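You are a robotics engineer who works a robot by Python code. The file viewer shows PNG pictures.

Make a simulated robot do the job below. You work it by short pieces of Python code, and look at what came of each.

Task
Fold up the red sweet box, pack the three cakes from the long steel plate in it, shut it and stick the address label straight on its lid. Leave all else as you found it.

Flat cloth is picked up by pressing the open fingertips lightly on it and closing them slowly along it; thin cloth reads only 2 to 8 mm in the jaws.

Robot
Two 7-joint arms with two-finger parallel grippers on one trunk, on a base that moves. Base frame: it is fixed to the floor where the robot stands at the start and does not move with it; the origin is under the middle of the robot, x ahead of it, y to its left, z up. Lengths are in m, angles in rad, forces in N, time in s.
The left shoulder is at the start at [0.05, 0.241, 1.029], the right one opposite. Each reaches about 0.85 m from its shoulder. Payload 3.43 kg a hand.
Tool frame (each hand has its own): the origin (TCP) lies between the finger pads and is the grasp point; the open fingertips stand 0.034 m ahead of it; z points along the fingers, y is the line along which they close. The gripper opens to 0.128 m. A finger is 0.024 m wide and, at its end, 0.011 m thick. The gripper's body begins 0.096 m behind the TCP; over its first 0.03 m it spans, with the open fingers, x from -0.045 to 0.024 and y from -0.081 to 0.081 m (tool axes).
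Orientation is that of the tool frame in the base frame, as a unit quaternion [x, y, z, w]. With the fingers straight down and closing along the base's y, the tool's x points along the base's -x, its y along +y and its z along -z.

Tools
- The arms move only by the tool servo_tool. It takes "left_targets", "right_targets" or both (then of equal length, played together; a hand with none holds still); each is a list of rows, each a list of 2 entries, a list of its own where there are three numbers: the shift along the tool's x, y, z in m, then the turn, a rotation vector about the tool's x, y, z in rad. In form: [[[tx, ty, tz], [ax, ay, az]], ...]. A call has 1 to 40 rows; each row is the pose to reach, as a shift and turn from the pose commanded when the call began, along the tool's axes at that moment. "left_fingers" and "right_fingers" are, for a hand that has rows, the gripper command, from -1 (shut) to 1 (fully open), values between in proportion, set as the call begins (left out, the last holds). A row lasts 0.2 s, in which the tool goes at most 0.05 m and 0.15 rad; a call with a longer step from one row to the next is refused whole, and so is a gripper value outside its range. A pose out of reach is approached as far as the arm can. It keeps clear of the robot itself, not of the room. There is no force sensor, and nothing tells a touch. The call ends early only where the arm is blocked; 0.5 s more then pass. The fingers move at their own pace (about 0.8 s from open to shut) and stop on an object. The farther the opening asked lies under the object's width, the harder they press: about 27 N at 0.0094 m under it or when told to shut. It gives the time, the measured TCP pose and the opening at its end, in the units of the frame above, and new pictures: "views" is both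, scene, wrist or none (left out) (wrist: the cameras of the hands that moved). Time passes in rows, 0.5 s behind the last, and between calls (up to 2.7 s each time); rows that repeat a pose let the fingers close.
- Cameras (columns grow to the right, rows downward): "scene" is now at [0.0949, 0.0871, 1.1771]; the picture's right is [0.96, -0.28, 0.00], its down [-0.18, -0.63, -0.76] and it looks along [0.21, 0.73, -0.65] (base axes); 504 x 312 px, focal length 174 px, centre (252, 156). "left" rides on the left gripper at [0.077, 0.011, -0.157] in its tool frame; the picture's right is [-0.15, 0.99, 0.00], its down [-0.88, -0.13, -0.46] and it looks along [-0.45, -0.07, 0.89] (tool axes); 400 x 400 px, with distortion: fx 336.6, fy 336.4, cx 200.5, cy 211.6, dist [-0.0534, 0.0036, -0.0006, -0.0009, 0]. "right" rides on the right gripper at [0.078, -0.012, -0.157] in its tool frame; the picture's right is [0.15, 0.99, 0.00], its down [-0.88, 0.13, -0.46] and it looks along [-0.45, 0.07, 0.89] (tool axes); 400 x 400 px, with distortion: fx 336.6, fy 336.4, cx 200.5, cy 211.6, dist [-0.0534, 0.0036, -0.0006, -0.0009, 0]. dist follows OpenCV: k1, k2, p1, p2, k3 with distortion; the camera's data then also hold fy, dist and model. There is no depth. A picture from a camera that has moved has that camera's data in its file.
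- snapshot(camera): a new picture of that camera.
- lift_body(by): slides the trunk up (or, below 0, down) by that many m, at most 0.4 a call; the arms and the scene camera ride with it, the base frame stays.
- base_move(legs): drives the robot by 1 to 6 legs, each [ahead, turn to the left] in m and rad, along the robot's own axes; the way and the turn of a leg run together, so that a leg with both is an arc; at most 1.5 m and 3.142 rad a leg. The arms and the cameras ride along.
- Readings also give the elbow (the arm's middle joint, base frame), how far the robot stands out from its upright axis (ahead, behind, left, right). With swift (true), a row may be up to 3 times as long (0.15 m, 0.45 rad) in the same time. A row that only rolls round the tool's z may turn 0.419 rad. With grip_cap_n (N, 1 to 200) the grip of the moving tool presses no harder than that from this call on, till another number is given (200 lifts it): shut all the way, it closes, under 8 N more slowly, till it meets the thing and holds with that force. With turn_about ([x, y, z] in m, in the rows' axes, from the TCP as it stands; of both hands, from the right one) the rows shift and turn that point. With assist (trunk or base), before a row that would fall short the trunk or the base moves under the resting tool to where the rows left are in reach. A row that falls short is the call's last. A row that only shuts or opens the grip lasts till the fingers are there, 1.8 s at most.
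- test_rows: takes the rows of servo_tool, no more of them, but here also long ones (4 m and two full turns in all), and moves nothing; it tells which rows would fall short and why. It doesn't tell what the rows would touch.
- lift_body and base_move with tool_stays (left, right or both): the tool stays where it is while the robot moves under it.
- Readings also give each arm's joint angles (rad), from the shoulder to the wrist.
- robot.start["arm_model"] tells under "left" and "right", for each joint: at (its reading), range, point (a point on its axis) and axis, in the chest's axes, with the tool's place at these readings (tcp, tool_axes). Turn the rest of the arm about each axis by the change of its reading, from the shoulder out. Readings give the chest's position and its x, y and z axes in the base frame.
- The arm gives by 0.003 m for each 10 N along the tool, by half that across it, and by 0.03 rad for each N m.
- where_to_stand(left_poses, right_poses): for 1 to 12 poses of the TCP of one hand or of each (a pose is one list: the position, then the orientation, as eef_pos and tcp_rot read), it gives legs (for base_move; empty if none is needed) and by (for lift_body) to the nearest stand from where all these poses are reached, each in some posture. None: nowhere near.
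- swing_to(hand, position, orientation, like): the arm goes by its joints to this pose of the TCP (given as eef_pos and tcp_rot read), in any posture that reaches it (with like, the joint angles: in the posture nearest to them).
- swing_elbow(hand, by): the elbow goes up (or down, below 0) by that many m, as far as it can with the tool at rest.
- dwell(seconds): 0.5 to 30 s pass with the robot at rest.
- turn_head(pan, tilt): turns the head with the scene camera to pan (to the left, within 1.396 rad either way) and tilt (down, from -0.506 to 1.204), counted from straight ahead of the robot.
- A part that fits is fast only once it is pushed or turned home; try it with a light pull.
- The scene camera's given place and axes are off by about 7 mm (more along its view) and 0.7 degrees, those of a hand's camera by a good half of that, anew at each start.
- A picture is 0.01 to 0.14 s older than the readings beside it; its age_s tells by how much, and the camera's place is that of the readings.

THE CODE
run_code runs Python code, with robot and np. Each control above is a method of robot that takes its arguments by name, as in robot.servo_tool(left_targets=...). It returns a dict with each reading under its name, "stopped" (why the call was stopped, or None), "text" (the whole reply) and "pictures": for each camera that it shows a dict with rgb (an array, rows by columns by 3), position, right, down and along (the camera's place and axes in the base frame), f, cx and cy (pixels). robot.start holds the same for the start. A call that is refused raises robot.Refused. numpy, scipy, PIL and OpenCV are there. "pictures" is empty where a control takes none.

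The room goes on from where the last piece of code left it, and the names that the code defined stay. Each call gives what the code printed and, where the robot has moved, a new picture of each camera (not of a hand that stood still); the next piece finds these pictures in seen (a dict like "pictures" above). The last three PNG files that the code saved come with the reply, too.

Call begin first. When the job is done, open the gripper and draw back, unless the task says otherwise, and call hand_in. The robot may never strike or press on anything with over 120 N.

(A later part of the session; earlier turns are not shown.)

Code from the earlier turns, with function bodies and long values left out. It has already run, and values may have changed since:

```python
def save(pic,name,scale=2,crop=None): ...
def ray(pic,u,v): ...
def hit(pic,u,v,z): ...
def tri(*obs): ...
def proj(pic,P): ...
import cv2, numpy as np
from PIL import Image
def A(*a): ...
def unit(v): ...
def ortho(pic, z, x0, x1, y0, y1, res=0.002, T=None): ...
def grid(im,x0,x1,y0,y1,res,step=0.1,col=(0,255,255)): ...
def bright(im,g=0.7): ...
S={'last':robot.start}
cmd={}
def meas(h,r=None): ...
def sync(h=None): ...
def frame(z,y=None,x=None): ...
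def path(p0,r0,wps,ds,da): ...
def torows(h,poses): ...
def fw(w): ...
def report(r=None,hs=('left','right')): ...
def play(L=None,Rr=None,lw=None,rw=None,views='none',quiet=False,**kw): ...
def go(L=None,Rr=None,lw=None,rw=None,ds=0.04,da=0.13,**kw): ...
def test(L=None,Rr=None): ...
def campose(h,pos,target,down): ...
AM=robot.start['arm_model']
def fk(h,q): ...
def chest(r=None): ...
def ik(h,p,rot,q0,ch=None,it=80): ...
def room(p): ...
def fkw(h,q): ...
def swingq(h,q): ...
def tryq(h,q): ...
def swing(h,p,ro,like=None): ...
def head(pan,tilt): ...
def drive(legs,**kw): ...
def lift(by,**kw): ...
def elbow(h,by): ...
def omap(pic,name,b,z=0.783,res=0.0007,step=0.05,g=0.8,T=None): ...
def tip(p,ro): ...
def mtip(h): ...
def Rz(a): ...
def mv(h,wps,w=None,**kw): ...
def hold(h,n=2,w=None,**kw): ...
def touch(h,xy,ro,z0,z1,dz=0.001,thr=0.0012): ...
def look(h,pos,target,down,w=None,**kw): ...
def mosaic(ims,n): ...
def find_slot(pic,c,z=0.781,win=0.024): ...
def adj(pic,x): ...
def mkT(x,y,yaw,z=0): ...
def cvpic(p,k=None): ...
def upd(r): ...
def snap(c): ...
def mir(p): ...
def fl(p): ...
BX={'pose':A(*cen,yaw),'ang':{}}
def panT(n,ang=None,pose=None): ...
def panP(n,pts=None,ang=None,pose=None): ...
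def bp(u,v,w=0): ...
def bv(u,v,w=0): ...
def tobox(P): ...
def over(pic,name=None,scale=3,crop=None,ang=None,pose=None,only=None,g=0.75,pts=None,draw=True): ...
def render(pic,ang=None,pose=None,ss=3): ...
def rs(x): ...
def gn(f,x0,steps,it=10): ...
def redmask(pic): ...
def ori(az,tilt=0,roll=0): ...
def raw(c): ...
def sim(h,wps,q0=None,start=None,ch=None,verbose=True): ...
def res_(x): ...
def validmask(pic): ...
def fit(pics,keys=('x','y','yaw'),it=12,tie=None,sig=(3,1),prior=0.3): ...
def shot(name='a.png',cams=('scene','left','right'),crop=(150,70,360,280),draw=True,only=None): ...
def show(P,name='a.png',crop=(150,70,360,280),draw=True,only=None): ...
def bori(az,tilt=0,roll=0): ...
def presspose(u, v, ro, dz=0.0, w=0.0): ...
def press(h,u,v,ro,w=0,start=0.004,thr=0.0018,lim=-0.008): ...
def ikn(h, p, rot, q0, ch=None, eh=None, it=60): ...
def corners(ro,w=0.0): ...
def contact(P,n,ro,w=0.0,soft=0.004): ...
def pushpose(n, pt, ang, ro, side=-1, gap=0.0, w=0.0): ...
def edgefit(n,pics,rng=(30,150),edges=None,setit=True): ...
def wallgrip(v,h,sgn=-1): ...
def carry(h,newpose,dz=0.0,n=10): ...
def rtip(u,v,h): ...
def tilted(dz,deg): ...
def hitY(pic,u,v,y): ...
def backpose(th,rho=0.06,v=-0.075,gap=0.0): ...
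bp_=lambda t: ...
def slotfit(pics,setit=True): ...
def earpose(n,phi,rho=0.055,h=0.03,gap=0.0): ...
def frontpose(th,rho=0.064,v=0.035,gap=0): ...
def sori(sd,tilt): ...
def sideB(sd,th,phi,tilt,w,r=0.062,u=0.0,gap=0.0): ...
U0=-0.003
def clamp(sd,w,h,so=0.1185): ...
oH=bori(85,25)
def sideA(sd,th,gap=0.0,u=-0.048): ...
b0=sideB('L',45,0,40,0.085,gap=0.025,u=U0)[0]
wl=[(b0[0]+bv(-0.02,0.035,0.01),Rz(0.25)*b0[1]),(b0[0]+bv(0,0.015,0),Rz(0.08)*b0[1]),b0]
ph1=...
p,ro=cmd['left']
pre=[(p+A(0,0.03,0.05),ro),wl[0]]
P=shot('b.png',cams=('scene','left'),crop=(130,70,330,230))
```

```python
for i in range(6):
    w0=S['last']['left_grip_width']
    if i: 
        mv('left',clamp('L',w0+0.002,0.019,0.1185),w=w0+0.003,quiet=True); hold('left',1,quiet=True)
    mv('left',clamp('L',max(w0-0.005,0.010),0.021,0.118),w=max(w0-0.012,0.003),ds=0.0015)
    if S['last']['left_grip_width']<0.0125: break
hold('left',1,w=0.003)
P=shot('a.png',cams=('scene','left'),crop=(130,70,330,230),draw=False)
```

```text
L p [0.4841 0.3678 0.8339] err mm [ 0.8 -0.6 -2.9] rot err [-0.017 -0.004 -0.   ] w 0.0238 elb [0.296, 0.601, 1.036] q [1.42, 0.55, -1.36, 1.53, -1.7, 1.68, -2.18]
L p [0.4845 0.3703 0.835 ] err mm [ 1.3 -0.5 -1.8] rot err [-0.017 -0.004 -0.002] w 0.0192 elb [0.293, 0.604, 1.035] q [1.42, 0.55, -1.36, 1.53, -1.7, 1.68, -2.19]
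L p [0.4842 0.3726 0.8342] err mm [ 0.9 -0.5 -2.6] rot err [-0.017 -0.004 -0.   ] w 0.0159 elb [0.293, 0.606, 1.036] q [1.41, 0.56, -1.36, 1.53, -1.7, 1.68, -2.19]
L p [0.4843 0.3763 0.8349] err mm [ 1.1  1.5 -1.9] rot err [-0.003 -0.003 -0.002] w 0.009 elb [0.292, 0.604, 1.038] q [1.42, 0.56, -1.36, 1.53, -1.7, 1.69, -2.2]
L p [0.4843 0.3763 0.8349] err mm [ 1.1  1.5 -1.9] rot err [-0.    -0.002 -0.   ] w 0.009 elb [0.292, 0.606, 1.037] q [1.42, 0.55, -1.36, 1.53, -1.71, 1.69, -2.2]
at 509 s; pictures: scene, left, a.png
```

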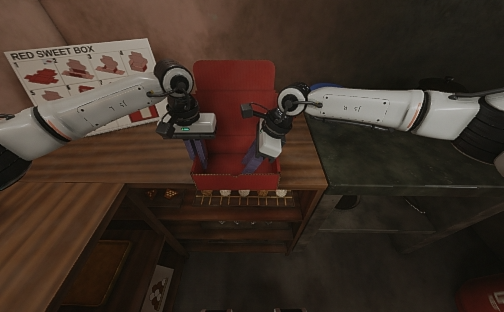

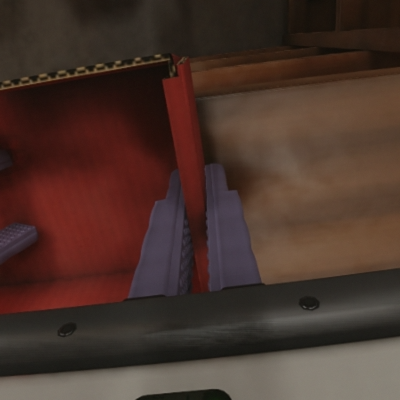

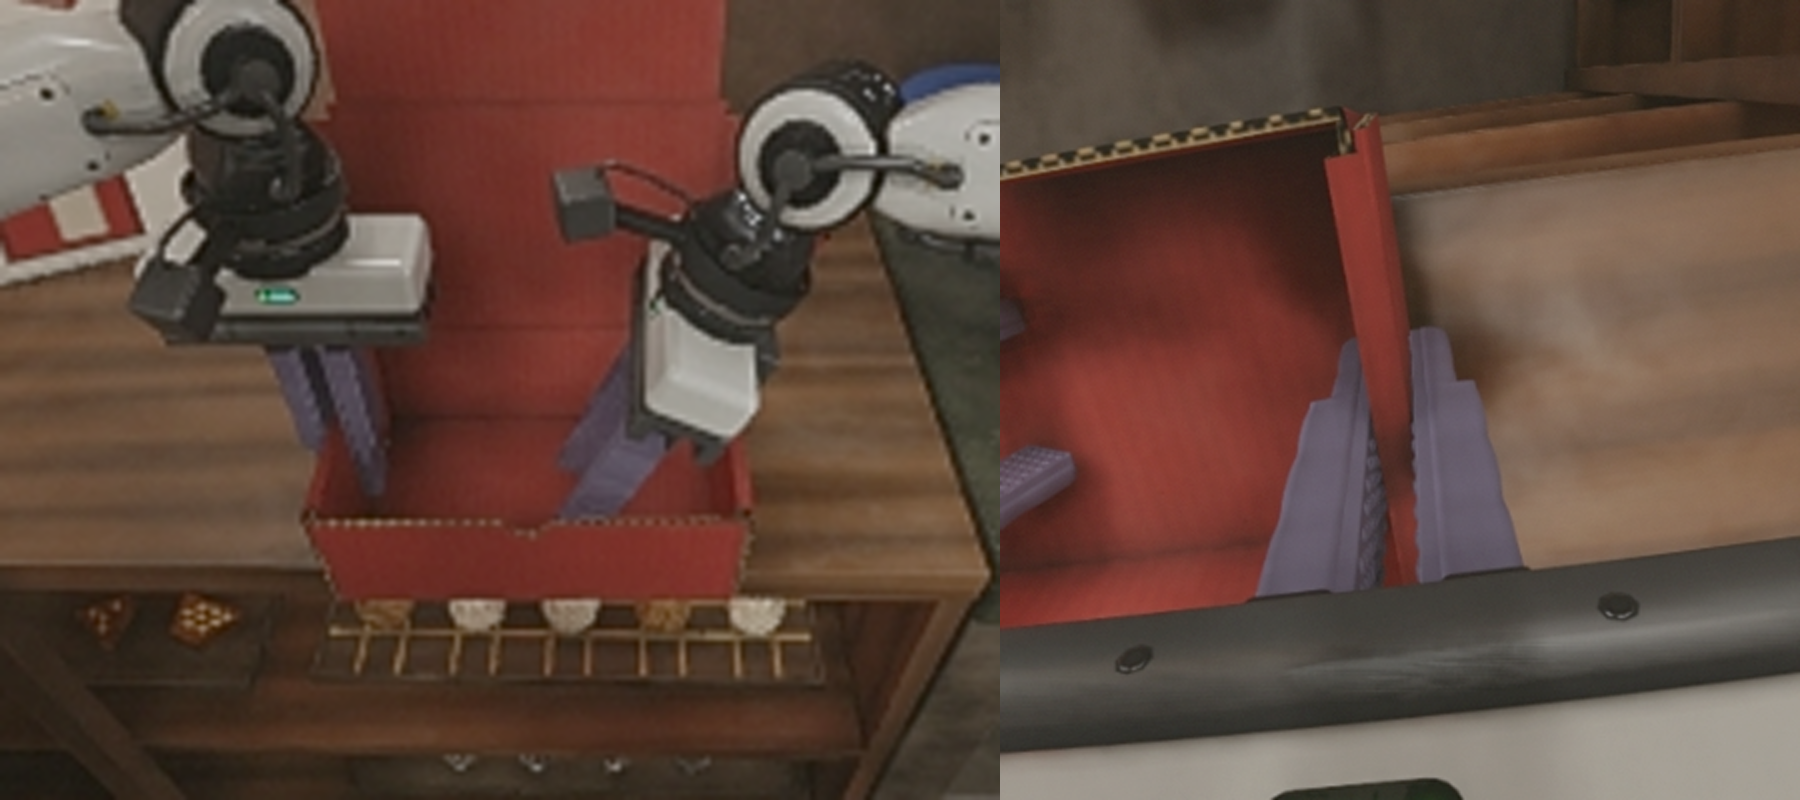

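```python
BX['ang'].update(oL=89,sL=90,iL=90)
mv('left',clamp('L',0.009,0.0165,0.1185),ds=0.002)
mv('left',clamp('L',0.009,0.0195,0.1185),ds=0.002,quiet=True)
mv('right',[presspose(-0.003,-0.018,oH,0.02),presspose(-0.003,-0.025,oH,0.11),tip(bp(-0.01,-0.18,0.14),bori(90,30))],ds=0.025,quiet=True); sync('right')
new=A(0.522,0.25,0.0)
mv('left',carry('left',new,0.001,6),ds=0.01); BX['pose']=new
for w in (0.012,0.018,0.03):
    hold('left',1,w=w,quiet=True)
mv('left',clamp('L',0.009,0.10,0.1185),ds=0.02,quiet=True); sync('left')
mv('left',tip(bp(-0.01,0.15,0.12),sori('L',10)),w=0.0,quiet=True)
mv('right',tip(bp(-0.005,0.0,0.09),bori(90,42))); hold('right',1,quiet=True)
P={c:snap(c) for c in ('scene','left','right')}
fit([P['scene'],P['left']],('x','y','yaw','B'))
show(P,'a.png',crop=(130,50,390,260)); over(P['right'],'b.png',3,draw=False)
```

```text
L p [0.4843 0.3763 0.8348] err mm [1.1 0.1 2.5] rot err [-0.001 -0.004 -0.   ] w 0.009 elb [0.292, 0.606, 1.037] q [1.42, 0.56, -1.36, 1.52, -1.71, 1.69, -2.2]
L p [0.5208 0.3645 0.8349] err mm [ 1.8  0.5 -0.4] rot err [-0.001 -0.004  0.005] w 0.009 elb [0.308, 0.575, 1.041] q [1.44, 0.45, -1.37, 1.33, -1.72, 1.68, -2.29]
R p [0.5161 0.2277 0.8965] err mm [-0.9  0.4 -0.6] rot err [-0.001  0.007  0.   ] w 0.0451 elb [0.312, -0.152, 1.061] q [1.52, 0.48, -1.5, 1.36, -1.12, 1.07, -0.81]
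fit [0.5248 0.2505 0.0032] {'F': 86.0, 'B': 89.1, 'eBR': 92.0, 'lid': 0.0, 'T': 0.0, 'eBL': 96.0, 'eFL': 92.0, 'eFR': 92.0, 'oR': 89.0, 'sR': 90.0, 'iR': 90.0, 'oL': 89.0, 'sL': 90.0, 'iL': 90.0} res 262.9
at 524 s; pictures: scene, right, left, a.png, w_a.png, b.png
```

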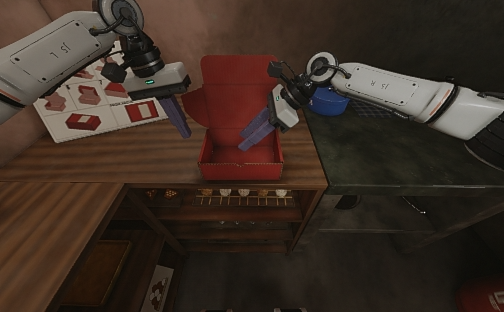

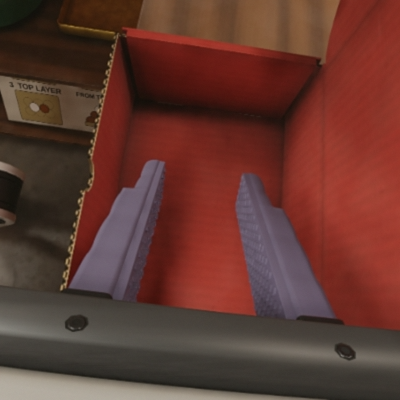

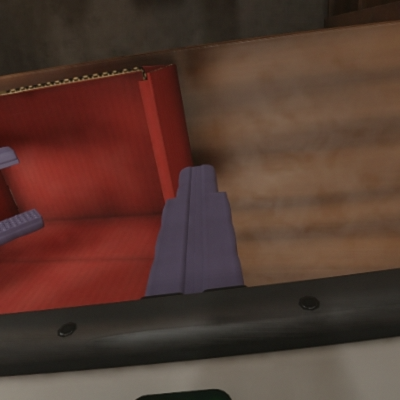

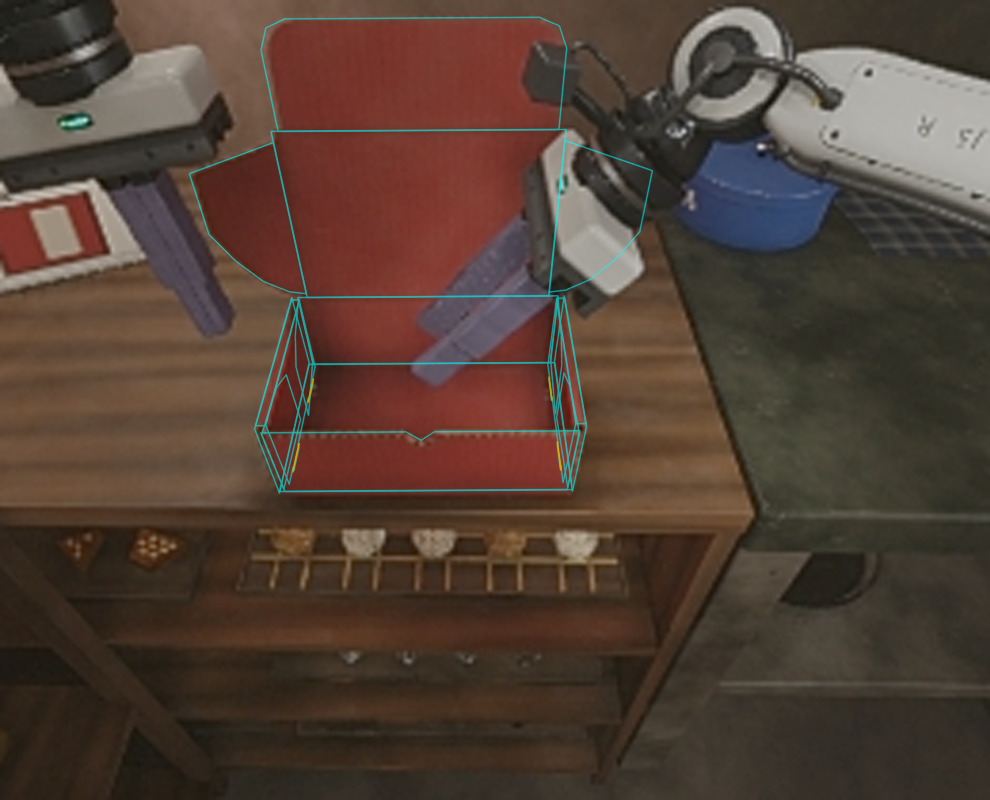

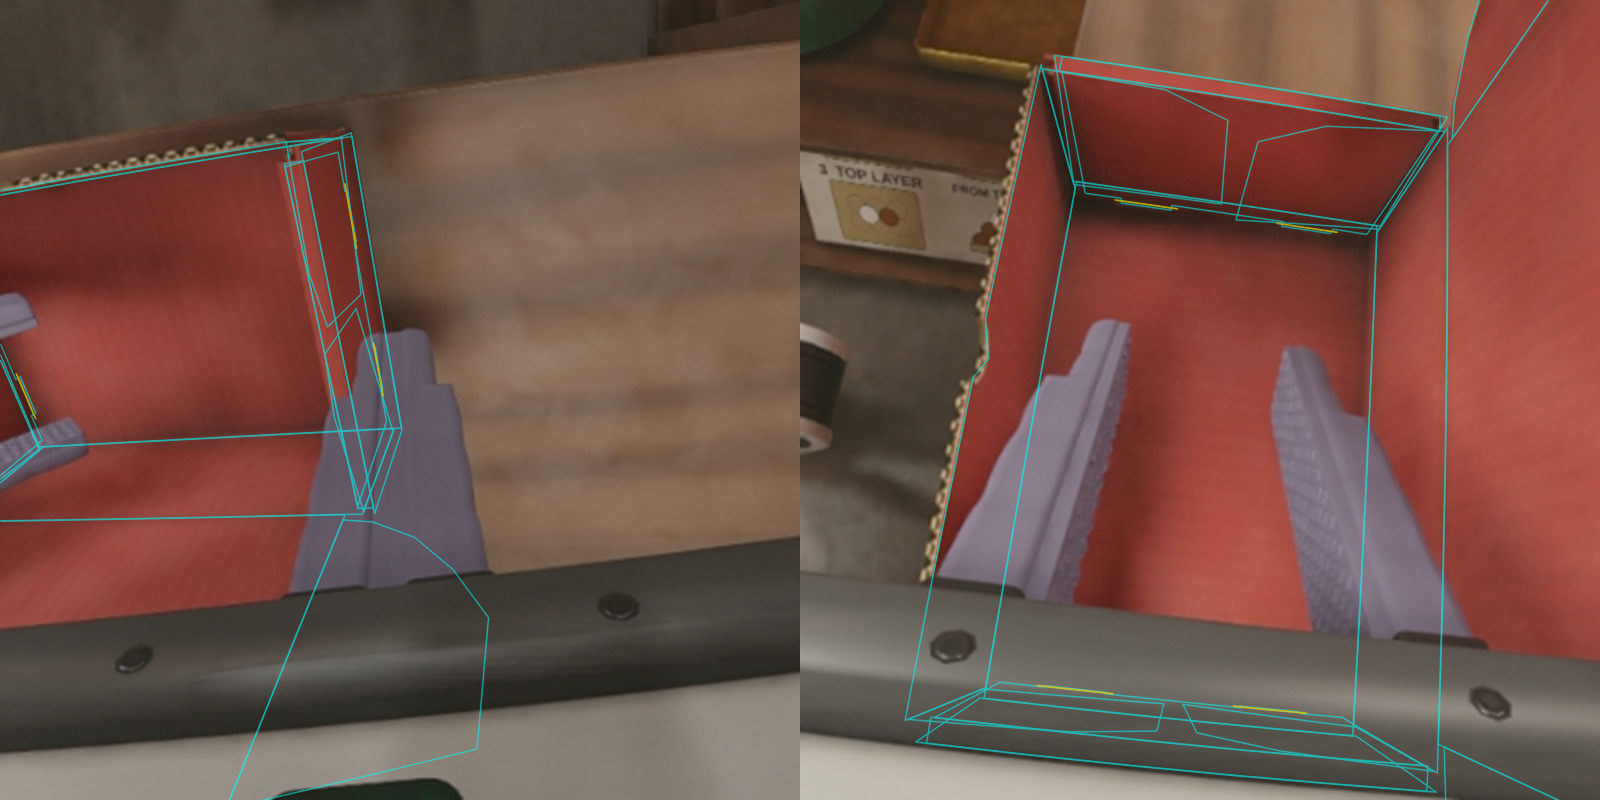

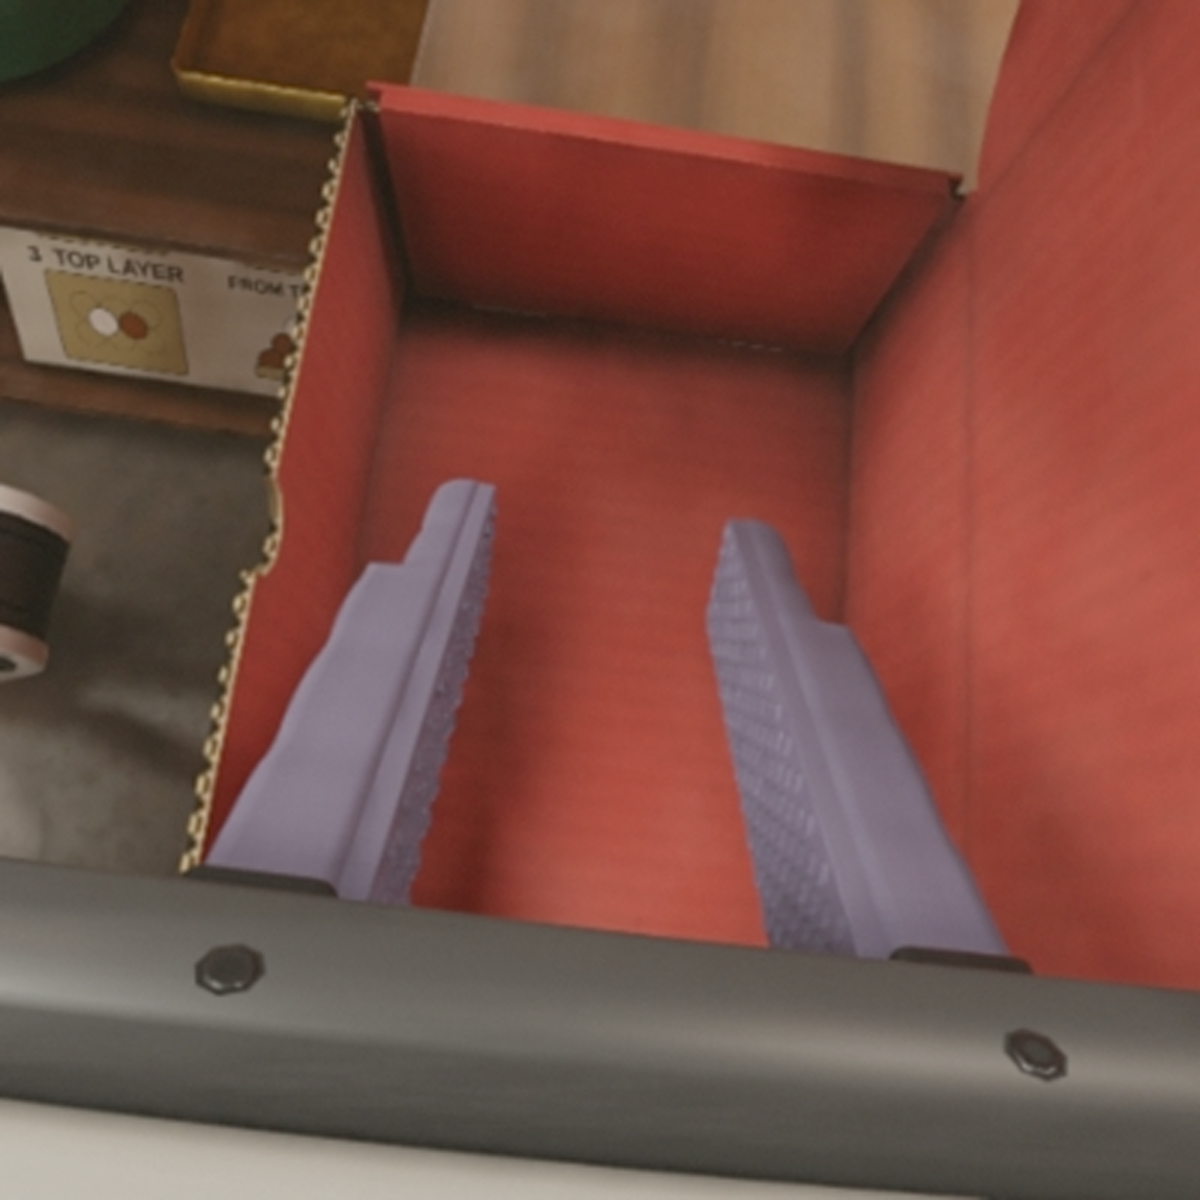

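```python
BX['pose']=A(0.5232,0.2505,0.002); BX['ang'].update(B=88,F=87)
mv('right',[tip(bp(-0.01,-0.06,0.12),bori(90,20)),tip(bp(-0.01,-0.109,0.11),bori(130,0)),tip(bp(-0.003,-0.109,0.10),sori('R',0))],w=0.0,quiet=True)
mv('left',tip(bp(-0.003,0.109,0.10),sori('L',0)),quiet=True); sync()
for h in (0.084,0.081,0.079,0.077,0.0755):
    go(L=tip(bp(-0.003,0.109,h),sori('L',0)),Rr=tip(bp(-0.003,-0.109,h),sori('R',0)),quiet=True,ds=0.01)
    print(h,tobox(mtip('left')),tobox(mtip('right')))
go(L=tip(bp(-0.003,0.109,0.11),sori('L',0)),Rr=tip(bp(-0.003,-0.109,0.11),sori('R',0)),quiet=True,ds=0.02)
mv('left',tip(bp(-0.03,0.2,0.14),bori(-130,10)),w=0.09,quiet=True)
mv('right',[tip(bp(-0.01,-0.09,0.12),bori(130,10)),tip(bp(-0.005,0.0,0.09),bori(90,42))],w=0.06); hold('right',1,quiet=True)
Pr=snap('right')
mv('right',[tip(bp(-0.01,-0.06,0.13),bori(90,35)),tip(bp(-0.02,-0.2,0.15),bori(90,30))],quiet=True)
mv('left',[tip(bp(-0.01,0.07,0.13),bori(-90,35)),tip(bp(-0.005,0.0,0.09),bori(-90,42))],w=0.06,quiet=True); hold('left',1,quiet=True)
Pl=snap('left')
mv('left',[tip(bp(-0.01,0.07,0.13),bori(-90,35)),tip(bp(-0.03,0.2,0.15),bori(-90,20))],quiet=True)
Image.fromarray(np.vstack([over(Pr,None,5,(80,10,360,150),draw=False,g=0.55),over(Pl,None,5,(60,10,340,150),draw=False,g=0.55)])).save('a.png')
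```

```text
0.084 [-0.0041  0.1086  0.0827] [-0.0028 -0.1088  0.083 ]
0.081 [-0.0031  0.1082  0.0806] [-0.0025 -0.1101  0.0812]
0.079 [-0.0025  0.1077  0.0799] [-0.0022 -0.1083  0.0803]
0.077 [-0.0026  0.1077  0.0794] [-0.0023 -0.108   0.0801]
0.0755 [-0.0029  0.1076  0.0796] [-0.0024 -0.1078  0.08  ]
R p [0.5189 0.2273 0.8964] err mm [ 0.7 -0.4 -0.7] rot err [-0.001 -0.     0.003] w 0.06 elb [0.313, -0.149, 1.065] q [1.54, 0.48, -1.52, 1.35, -1.09, 1.05, -0.83]
at 543 s; pictures: scene, right, left, a.png
```

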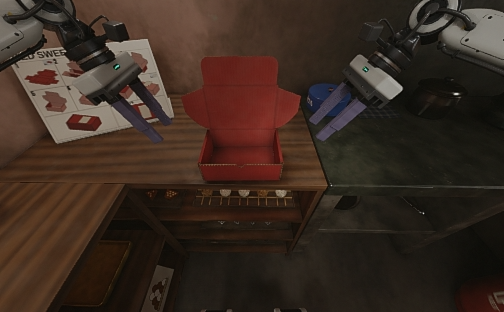

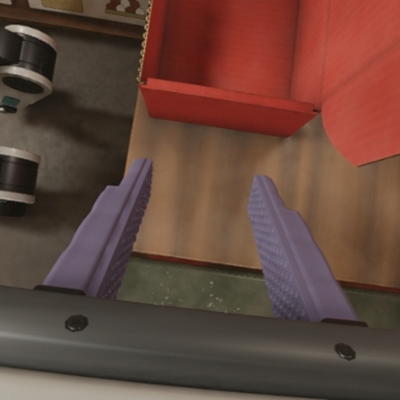

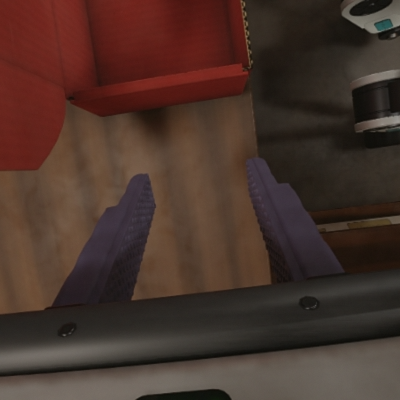

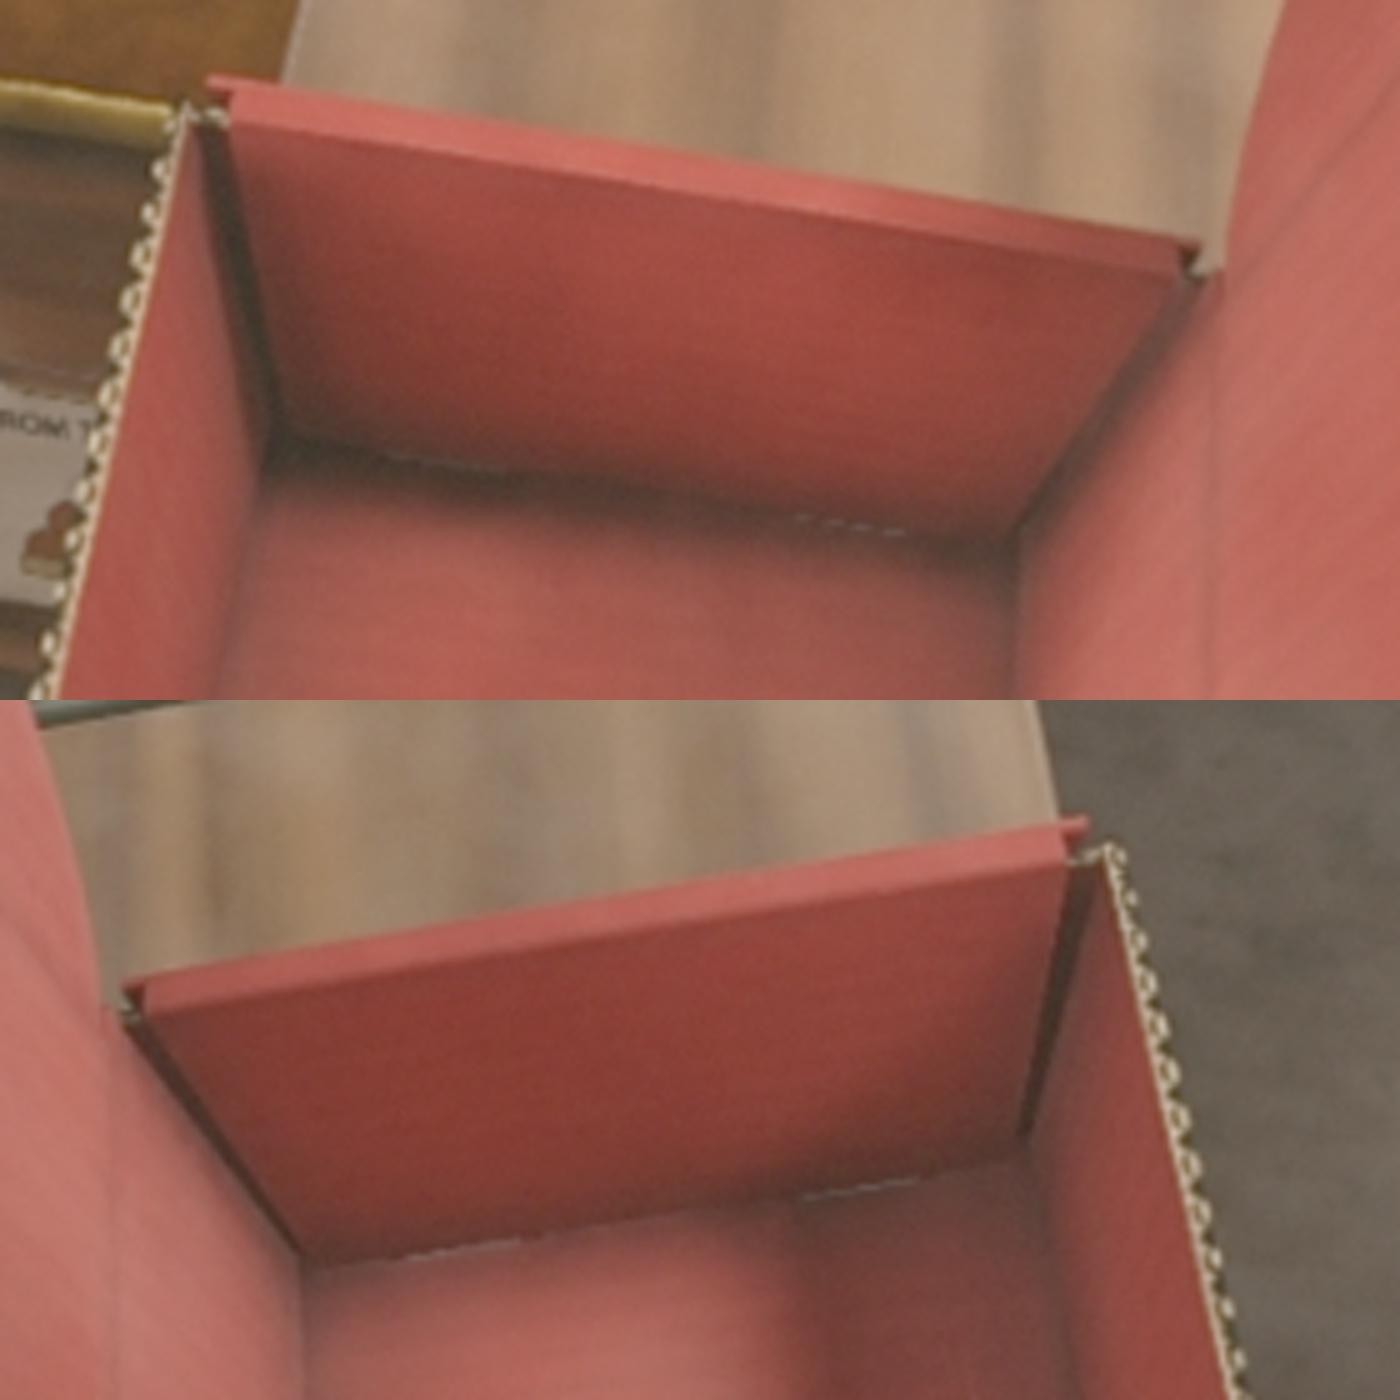

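```python
lift(0.08)
def cori(az,tilt=12): return ori(az,tilt,180)
wl=[tip([0.42,0.52,0.96],cori(20)),tip([0.25,0.72,0.96],cori(60)),tip([0.05,0.82,0.95],cori(90))]
sim('left',wl)
mv('left',wl,w=0.128); hold('left',1,quiet=True); c1=snap('left')
mv('left',tip([0.05,0.90,0.90],cori(90,25))); hold('left',1,quiet=True); c2=snap('left')
c3=head(1.3,0.55)
b=(-0.12,0.2,0.6,1.05)
Image.fromarray(mosaic([grid(ortho(p,0.805,*b,res=0.0006),*b,0.0006,0.05) for p in (c1,c2)],2)).save('a.png')
save(c2,'b.png',2.5)
```

```text
chest [-0.0255  0.2128  1.1542] None
  sim l [ 1.66  1.11 -1.44  2.03 -1.64  1.68 -1.89] err 0.0000 min|q6| 1.67 elb [0.17 0.72 1.17] wr [0.37 0.5  1.22]
  sim l [ 1.7   1.88 -1.41  2.24 -1.63  1.78 -1.78] err 0.0000 min|q6| 1.69 elb [-0.06  0.76  1.15] wr [0.22 0.67 1.22]
  sim l [ 1.73  2.5  -1.37  2.19 -1.71  1.81 -1.95] err 0.0000 min|q6| 1.79 elb [-0.21  0.65  1.12] wr [0.05 0.76 1.21]
L p [0.0498 0.8134 0.9805] err mm [-0.2  0.5 -2.8] rot err [ 0.002 -0.006  0.004] w 0.1275 elb [-0.223, 0.648, 1.156] q [1.59, 2.53, -1.36, 2.19, -1.66, 1.68, -1.93]
L p [0.0491 0.8848 0.9306] err mm [-0.9 -0.9 -0.2] rot err [0.002 0.002 0.004] w 0.1275 elb [-0.219, 0.652, 1.139] q [1.6, 2.52, -1.6, 2.13, -2.0, 1.42, -1.93]
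at 554 s; pictures: scene, right, left, a.png, b.png
```

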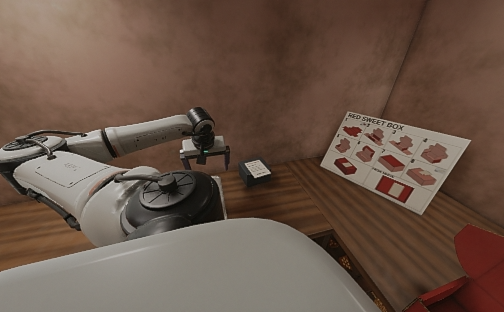

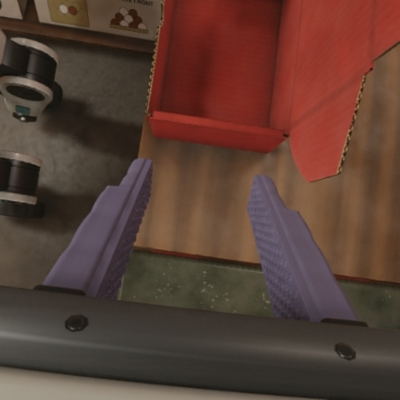

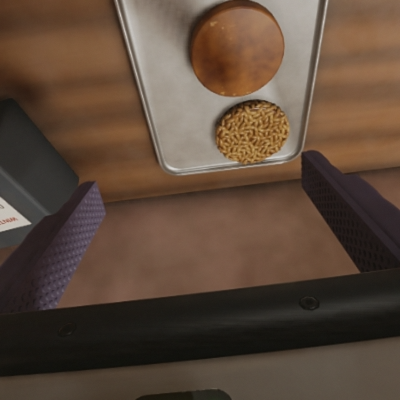

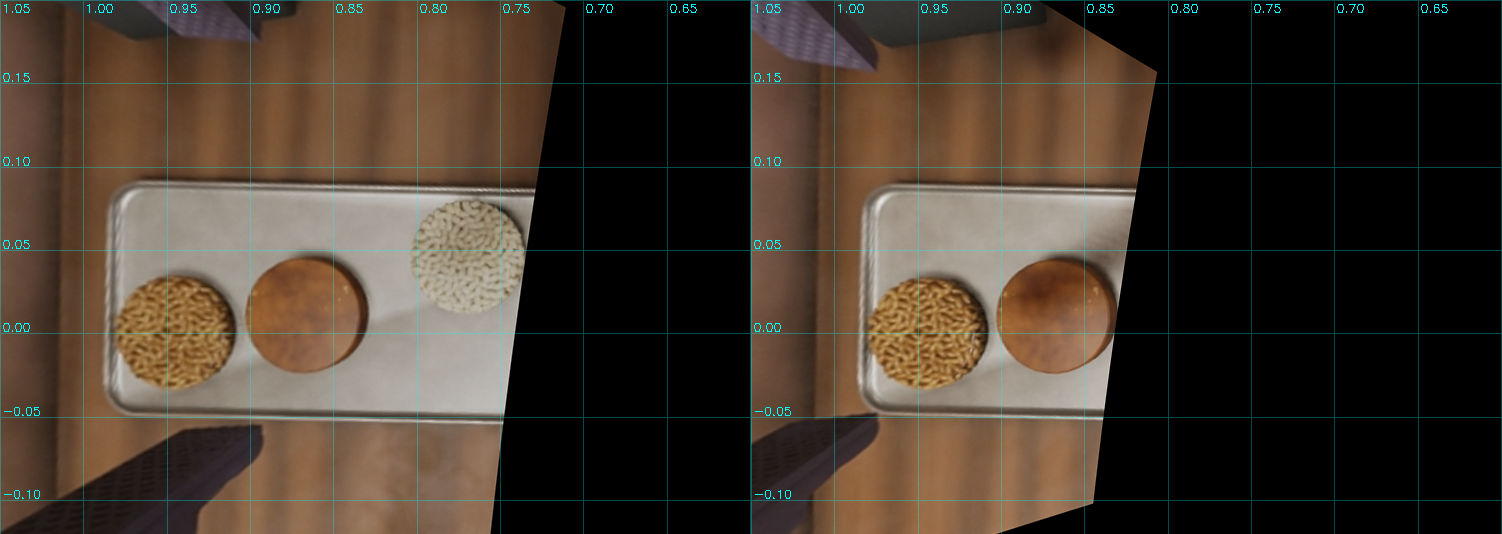

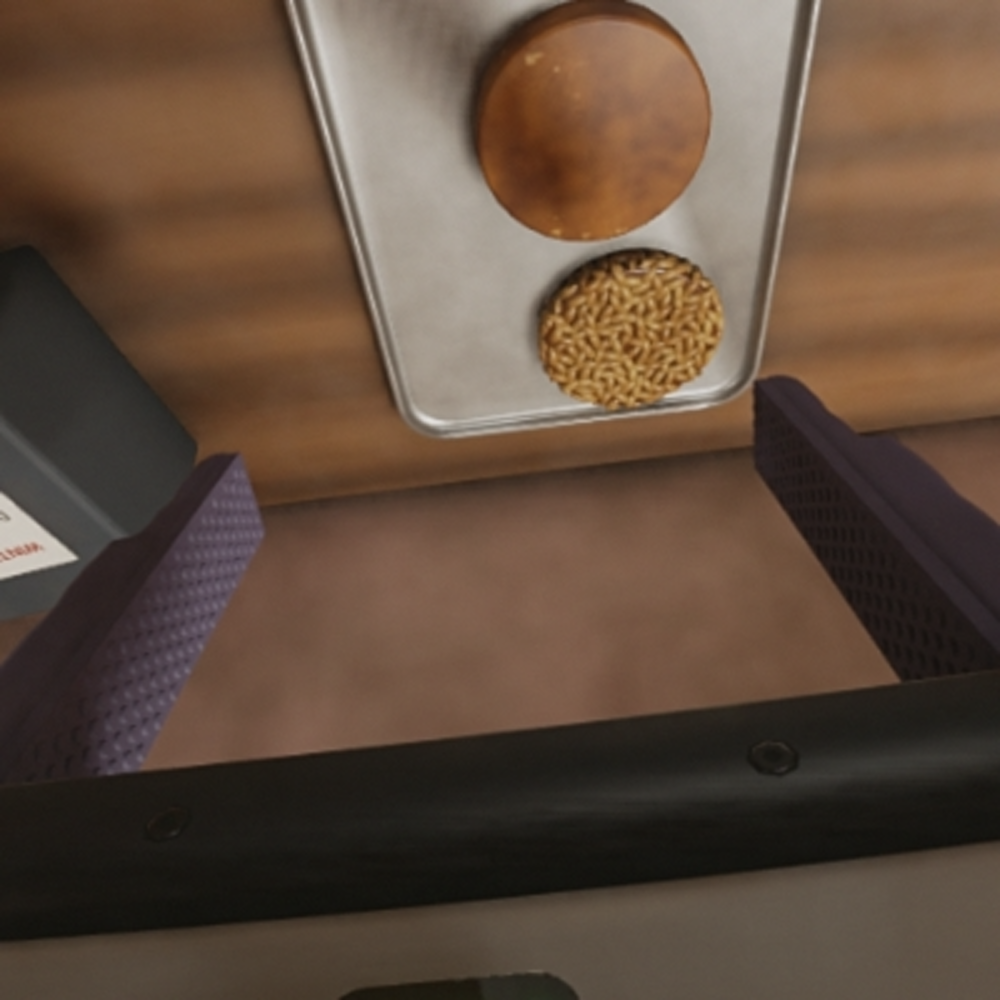

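```python
import os,glob
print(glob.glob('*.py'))
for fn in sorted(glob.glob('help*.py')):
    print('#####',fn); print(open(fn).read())
pl=snap('left'); ps=snap('scene')
save(pl,'a.png',2); save(ps,'b.png',2)
print(mtip('left'),mtip('right'))
```

```text
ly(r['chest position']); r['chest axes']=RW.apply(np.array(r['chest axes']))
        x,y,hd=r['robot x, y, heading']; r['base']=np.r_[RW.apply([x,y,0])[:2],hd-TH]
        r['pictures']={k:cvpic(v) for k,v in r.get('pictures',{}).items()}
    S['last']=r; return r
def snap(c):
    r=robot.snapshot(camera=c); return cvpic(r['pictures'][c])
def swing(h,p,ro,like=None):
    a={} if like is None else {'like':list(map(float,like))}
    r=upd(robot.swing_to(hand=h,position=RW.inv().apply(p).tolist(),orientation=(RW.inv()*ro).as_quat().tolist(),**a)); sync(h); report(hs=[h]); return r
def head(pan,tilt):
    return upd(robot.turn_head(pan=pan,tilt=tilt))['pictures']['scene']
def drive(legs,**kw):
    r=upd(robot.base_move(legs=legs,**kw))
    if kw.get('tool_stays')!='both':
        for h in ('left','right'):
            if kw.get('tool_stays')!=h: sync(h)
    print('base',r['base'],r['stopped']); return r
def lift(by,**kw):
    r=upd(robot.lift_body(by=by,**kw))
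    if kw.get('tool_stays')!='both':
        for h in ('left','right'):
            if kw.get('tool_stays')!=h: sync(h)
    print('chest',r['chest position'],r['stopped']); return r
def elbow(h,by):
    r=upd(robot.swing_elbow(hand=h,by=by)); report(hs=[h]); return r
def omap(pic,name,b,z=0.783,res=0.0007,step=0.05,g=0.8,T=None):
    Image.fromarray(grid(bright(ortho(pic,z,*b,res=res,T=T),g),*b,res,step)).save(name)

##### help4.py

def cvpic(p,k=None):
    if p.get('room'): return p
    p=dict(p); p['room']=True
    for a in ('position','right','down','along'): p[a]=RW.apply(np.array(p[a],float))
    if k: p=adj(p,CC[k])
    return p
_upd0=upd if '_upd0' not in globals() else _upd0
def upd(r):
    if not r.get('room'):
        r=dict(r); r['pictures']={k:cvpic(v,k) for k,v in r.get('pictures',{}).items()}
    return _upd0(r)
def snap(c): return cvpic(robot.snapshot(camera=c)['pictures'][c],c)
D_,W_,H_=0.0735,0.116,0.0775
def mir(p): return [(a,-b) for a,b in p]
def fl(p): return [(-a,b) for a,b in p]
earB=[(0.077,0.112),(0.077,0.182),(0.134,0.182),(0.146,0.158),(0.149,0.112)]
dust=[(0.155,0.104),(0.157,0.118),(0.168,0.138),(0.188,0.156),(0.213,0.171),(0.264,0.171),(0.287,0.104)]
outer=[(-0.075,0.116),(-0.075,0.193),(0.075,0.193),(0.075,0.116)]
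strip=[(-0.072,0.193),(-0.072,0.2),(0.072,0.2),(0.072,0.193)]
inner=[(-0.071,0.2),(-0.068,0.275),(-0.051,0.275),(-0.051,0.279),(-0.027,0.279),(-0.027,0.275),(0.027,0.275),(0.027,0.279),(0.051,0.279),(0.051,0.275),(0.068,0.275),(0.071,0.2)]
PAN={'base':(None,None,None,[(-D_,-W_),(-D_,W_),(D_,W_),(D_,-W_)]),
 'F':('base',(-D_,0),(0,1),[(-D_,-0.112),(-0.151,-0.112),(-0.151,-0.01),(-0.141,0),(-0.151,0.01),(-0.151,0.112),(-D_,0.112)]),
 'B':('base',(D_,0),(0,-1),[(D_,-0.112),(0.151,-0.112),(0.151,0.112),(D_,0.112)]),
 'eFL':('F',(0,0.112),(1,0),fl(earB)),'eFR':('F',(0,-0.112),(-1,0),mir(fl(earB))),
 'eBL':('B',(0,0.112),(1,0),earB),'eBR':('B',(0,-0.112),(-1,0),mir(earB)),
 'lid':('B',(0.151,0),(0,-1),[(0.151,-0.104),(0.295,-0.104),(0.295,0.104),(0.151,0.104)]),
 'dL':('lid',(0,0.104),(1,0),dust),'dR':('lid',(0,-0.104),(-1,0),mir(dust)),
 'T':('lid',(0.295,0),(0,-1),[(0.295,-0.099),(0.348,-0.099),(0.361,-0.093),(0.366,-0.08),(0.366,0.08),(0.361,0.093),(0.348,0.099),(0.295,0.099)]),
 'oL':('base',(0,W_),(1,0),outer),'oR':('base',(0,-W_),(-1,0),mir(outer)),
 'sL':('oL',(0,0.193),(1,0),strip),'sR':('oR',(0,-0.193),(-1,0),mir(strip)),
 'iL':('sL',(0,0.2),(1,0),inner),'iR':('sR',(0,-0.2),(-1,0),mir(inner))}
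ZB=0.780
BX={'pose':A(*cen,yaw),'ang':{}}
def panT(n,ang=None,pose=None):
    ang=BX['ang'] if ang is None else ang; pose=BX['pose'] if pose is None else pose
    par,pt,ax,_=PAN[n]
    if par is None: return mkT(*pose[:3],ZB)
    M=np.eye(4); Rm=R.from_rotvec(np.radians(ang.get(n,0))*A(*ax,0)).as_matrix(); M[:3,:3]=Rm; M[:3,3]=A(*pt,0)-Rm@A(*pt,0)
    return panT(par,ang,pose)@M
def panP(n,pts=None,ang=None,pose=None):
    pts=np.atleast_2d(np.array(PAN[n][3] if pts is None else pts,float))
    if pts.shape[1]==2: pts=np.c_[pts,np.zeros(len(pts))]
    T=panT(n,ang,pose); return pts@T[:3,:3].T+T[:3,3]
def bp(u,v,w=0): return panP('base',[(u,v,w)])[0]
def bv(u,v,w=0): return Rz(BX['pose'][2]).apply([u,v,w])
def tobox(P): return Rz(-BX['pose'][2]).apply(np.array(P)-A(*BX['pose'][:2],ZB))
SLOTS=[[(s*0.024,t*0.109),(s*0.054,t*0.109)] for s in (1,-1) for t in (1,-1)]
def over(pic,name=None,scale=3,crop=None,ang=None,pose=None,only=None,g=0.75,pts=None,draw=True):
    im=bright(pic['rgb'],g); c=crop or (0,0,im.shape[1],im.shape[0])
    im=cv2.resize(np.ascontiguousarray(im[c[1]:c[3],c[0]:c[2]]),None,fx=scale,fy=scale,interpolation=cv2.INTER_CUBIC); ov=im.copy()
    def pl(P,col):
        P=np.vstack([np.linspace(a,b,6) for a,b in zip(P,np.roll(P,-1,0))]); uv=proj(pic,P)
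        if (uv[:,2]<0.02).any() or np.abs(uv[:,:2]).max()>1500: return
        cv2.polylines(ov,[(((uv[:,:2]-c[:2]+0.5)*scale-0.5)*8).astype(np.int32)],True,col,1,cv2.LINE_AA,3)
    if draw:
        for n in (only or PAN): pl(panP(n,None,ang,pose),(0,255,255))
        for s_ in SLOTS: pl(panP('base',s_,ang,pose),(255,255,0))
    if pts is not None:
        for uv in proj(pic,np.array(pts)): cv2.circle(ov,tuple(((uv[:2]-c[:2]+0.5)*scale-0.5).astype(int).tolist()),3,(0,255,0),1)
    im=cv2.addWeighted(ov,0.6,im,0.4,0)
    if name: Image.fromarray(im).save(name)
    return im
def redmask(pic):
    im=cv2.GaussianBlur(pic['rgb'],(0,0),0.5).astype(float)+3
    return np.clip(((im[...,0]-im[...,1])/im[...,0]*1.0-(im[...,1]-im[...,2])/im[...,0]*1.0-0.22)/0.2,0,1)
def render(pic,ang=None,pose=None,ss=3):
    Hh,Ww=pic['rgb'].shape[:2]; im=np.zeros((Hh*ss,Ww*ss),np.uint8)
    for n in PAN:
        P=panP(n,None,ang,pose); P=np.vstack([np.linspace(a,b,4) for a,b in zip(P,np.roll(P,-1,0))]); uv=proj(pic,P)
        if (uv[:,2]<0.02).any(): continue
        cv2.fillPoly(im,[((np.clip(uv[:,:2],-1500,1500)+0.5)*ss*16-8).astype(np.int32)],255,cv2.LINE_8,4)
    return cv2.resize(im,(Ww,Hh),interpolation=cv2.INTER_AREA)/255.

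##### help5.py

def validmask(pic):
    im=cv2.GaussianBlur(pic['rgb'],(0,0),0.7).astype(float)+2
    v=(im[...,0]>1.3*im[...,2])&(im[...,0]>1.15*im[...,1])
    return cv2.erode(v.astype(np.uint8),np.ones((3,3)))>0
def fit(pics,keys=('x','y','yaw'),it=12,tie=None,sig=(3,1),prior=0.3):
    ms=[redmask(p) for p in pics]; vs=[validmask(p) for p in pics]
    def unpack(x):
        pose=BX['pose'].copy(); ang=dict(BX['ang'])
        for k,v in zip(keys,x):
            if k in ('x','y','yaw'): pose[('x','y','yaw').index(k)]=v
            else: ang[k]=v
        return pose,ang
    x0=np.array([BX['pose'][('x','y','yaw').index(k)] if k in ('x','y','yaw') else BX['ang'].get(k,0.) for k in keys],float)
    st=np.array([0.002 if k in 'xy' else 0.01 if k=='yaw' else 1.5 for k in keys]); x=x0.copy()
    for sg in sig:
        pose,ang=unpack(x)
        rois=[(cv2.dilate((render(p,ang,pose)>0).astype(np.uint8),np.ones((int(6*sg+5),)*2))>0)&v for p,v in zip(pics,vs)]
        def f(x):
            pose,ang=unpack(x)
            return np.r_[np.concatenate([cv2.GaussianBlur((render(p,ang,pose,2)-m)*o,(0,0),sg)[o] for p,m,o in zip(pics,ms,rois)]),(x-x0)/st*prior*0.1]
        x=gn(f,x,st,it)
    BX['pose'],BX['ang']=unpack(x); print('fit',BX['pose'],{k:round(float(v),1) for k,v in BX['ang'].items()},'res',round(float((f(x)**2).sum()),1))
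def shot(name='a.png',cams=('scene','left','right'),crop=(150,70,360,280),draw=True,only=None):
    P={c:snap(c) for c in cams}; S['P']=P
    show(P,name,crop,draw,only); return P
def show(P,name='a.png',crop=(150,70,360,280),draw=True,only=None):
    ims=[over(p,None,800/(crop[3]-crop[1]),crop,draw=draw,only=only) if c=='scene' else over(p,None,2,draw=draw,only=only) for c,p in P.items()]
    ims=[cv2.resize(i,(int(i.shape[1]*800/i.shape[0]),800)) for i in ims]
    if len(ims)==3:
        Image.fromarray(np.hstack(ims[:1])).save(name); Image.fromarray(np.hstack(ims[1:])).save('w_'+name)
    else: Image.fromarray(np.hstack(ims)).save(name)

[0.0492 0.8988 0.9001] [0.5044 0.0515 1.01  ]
at 554 s; pictures: a.png, b.png
```

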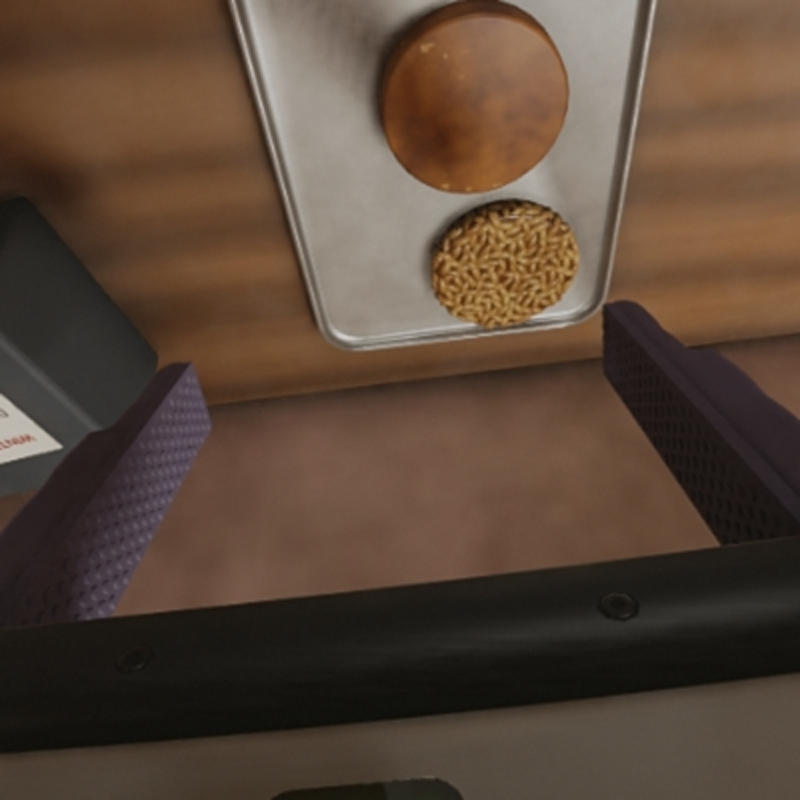

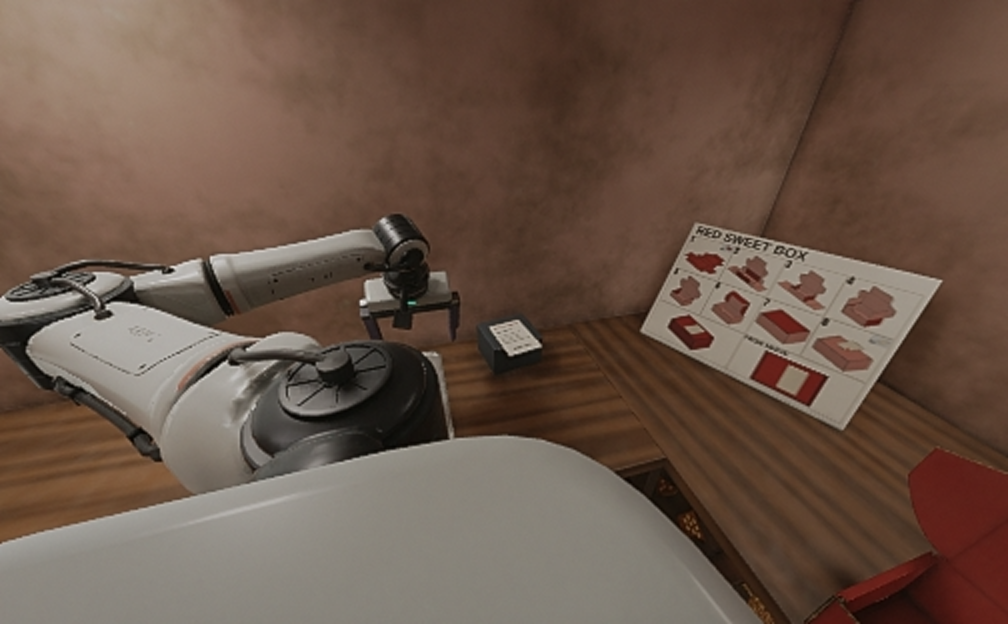

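```python
print(S['last']['text'])
print(np.array(AM['left']['range']).round(2))
CK={'white':A(0.046,0.770),'brown':A(0.011,0.869),'gold':A(0.0,0.947)}
for k,c in CK.items():
    print(k); sim('left',[tip((*c,0.88),cori(90,12)),tip((*c,0.787),cori(90,12))])
omap(pl,'a.png',(-0.1,0.15,0.78,1.02),z=0.805,res=0.0003,step=0.02)
```

```text
time: 553.9
left_eef_pos: [-0.3427, 0.8168, 0.9309]
left_tcp_rot: [0.829, -0.516, -0.185, -0.114]
left_grip_width: 0.1275
left_joint angles: [1.602, 2.517, -1.595, 2.133, -2.005, 1.421, -1.93]
left_elbow: [-0.481, 0.4878, 1.1405]
right_eef_pos: [0.4385, 0.2517, 1.0394]
right_tcp_rot: [0.51, 0.82, 0.139, -0.221]
right_grip_width: 0.06
right_joint angles: [1.747, 0.826, -1.541, 1.419, -1.049, 1.436, -0.953]
right_elbow: [0.33, -0.1048, 1.1878]
trunk travel left (down, up): [-0.32, 0.081]
robot x, y, heading: [-0.1167, 0.1804, 0.462]
stands out: [0.591, 0.28, 0.695, 0.518]
chest position: [-0.1156, 0.1831, 1.1495]
chest axes: [[0.8946, 0.4469, 0.0], [-0.4469, 0.8946, 0.0], [0.0, 0.0, 1.0]]
head pan, tilt: [1.299, 0.55]
[[-1.15  2.97]
 [-0.4   2.57]
 [-2.57  2.57]
 [ 0.03  2.51]
 [-2.86  2.86]
 [-2.01  2.01]
 [-3.    3.  ]]
white
  sim l [ 1.59  2.55 -1.61  2.38 -1.8   1.56 -1.74] err 0.0182 min|q6| 1.34 elb [-0.21  0.65  1.22] wr [0.07 0.72 1.14]
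  sim l [ 0.86  2.38 -1.81  2.34 -2.03  0.71 -1.38] err 0.0122 min|q6| 0.71 elb [-0.14  0.68  1.28] wr [0.05 0.71 1.05]
brown
  sim l [ 0.1   2.55 -1.6   2.03 -0.22  0.32 -2.98] err 0.0046 min|q6| 0.32 elb [-0.    0.65  1.39] wr [0.01 0.81 1.14]
  sim l [ 0.07  2.27 -1.62  1.97 -0.23  0.08 -2.96] err 0.0000 min|q6| 0.08 elb [0.01 0.71 1.33] wr [0.01 0.81 1.05]
gold
  sim l [ 1.6   2.44 -1.59  1.69 -1.75  1.44 -2.32] err 0.0000 min|q6| 1.41 elb [-0.2   0.67  1.14] wr [0.   0.89 1.14]
  sim l [ 1.72  2.43 -1.87  1.64 -1.86  1.23 -2.3 ] err 0.0000 min|q6| 1.23 elb [-0.2   0.67  1.11] wr [0.   0.89 1.05]
at 554 s; pictures: a.png
```

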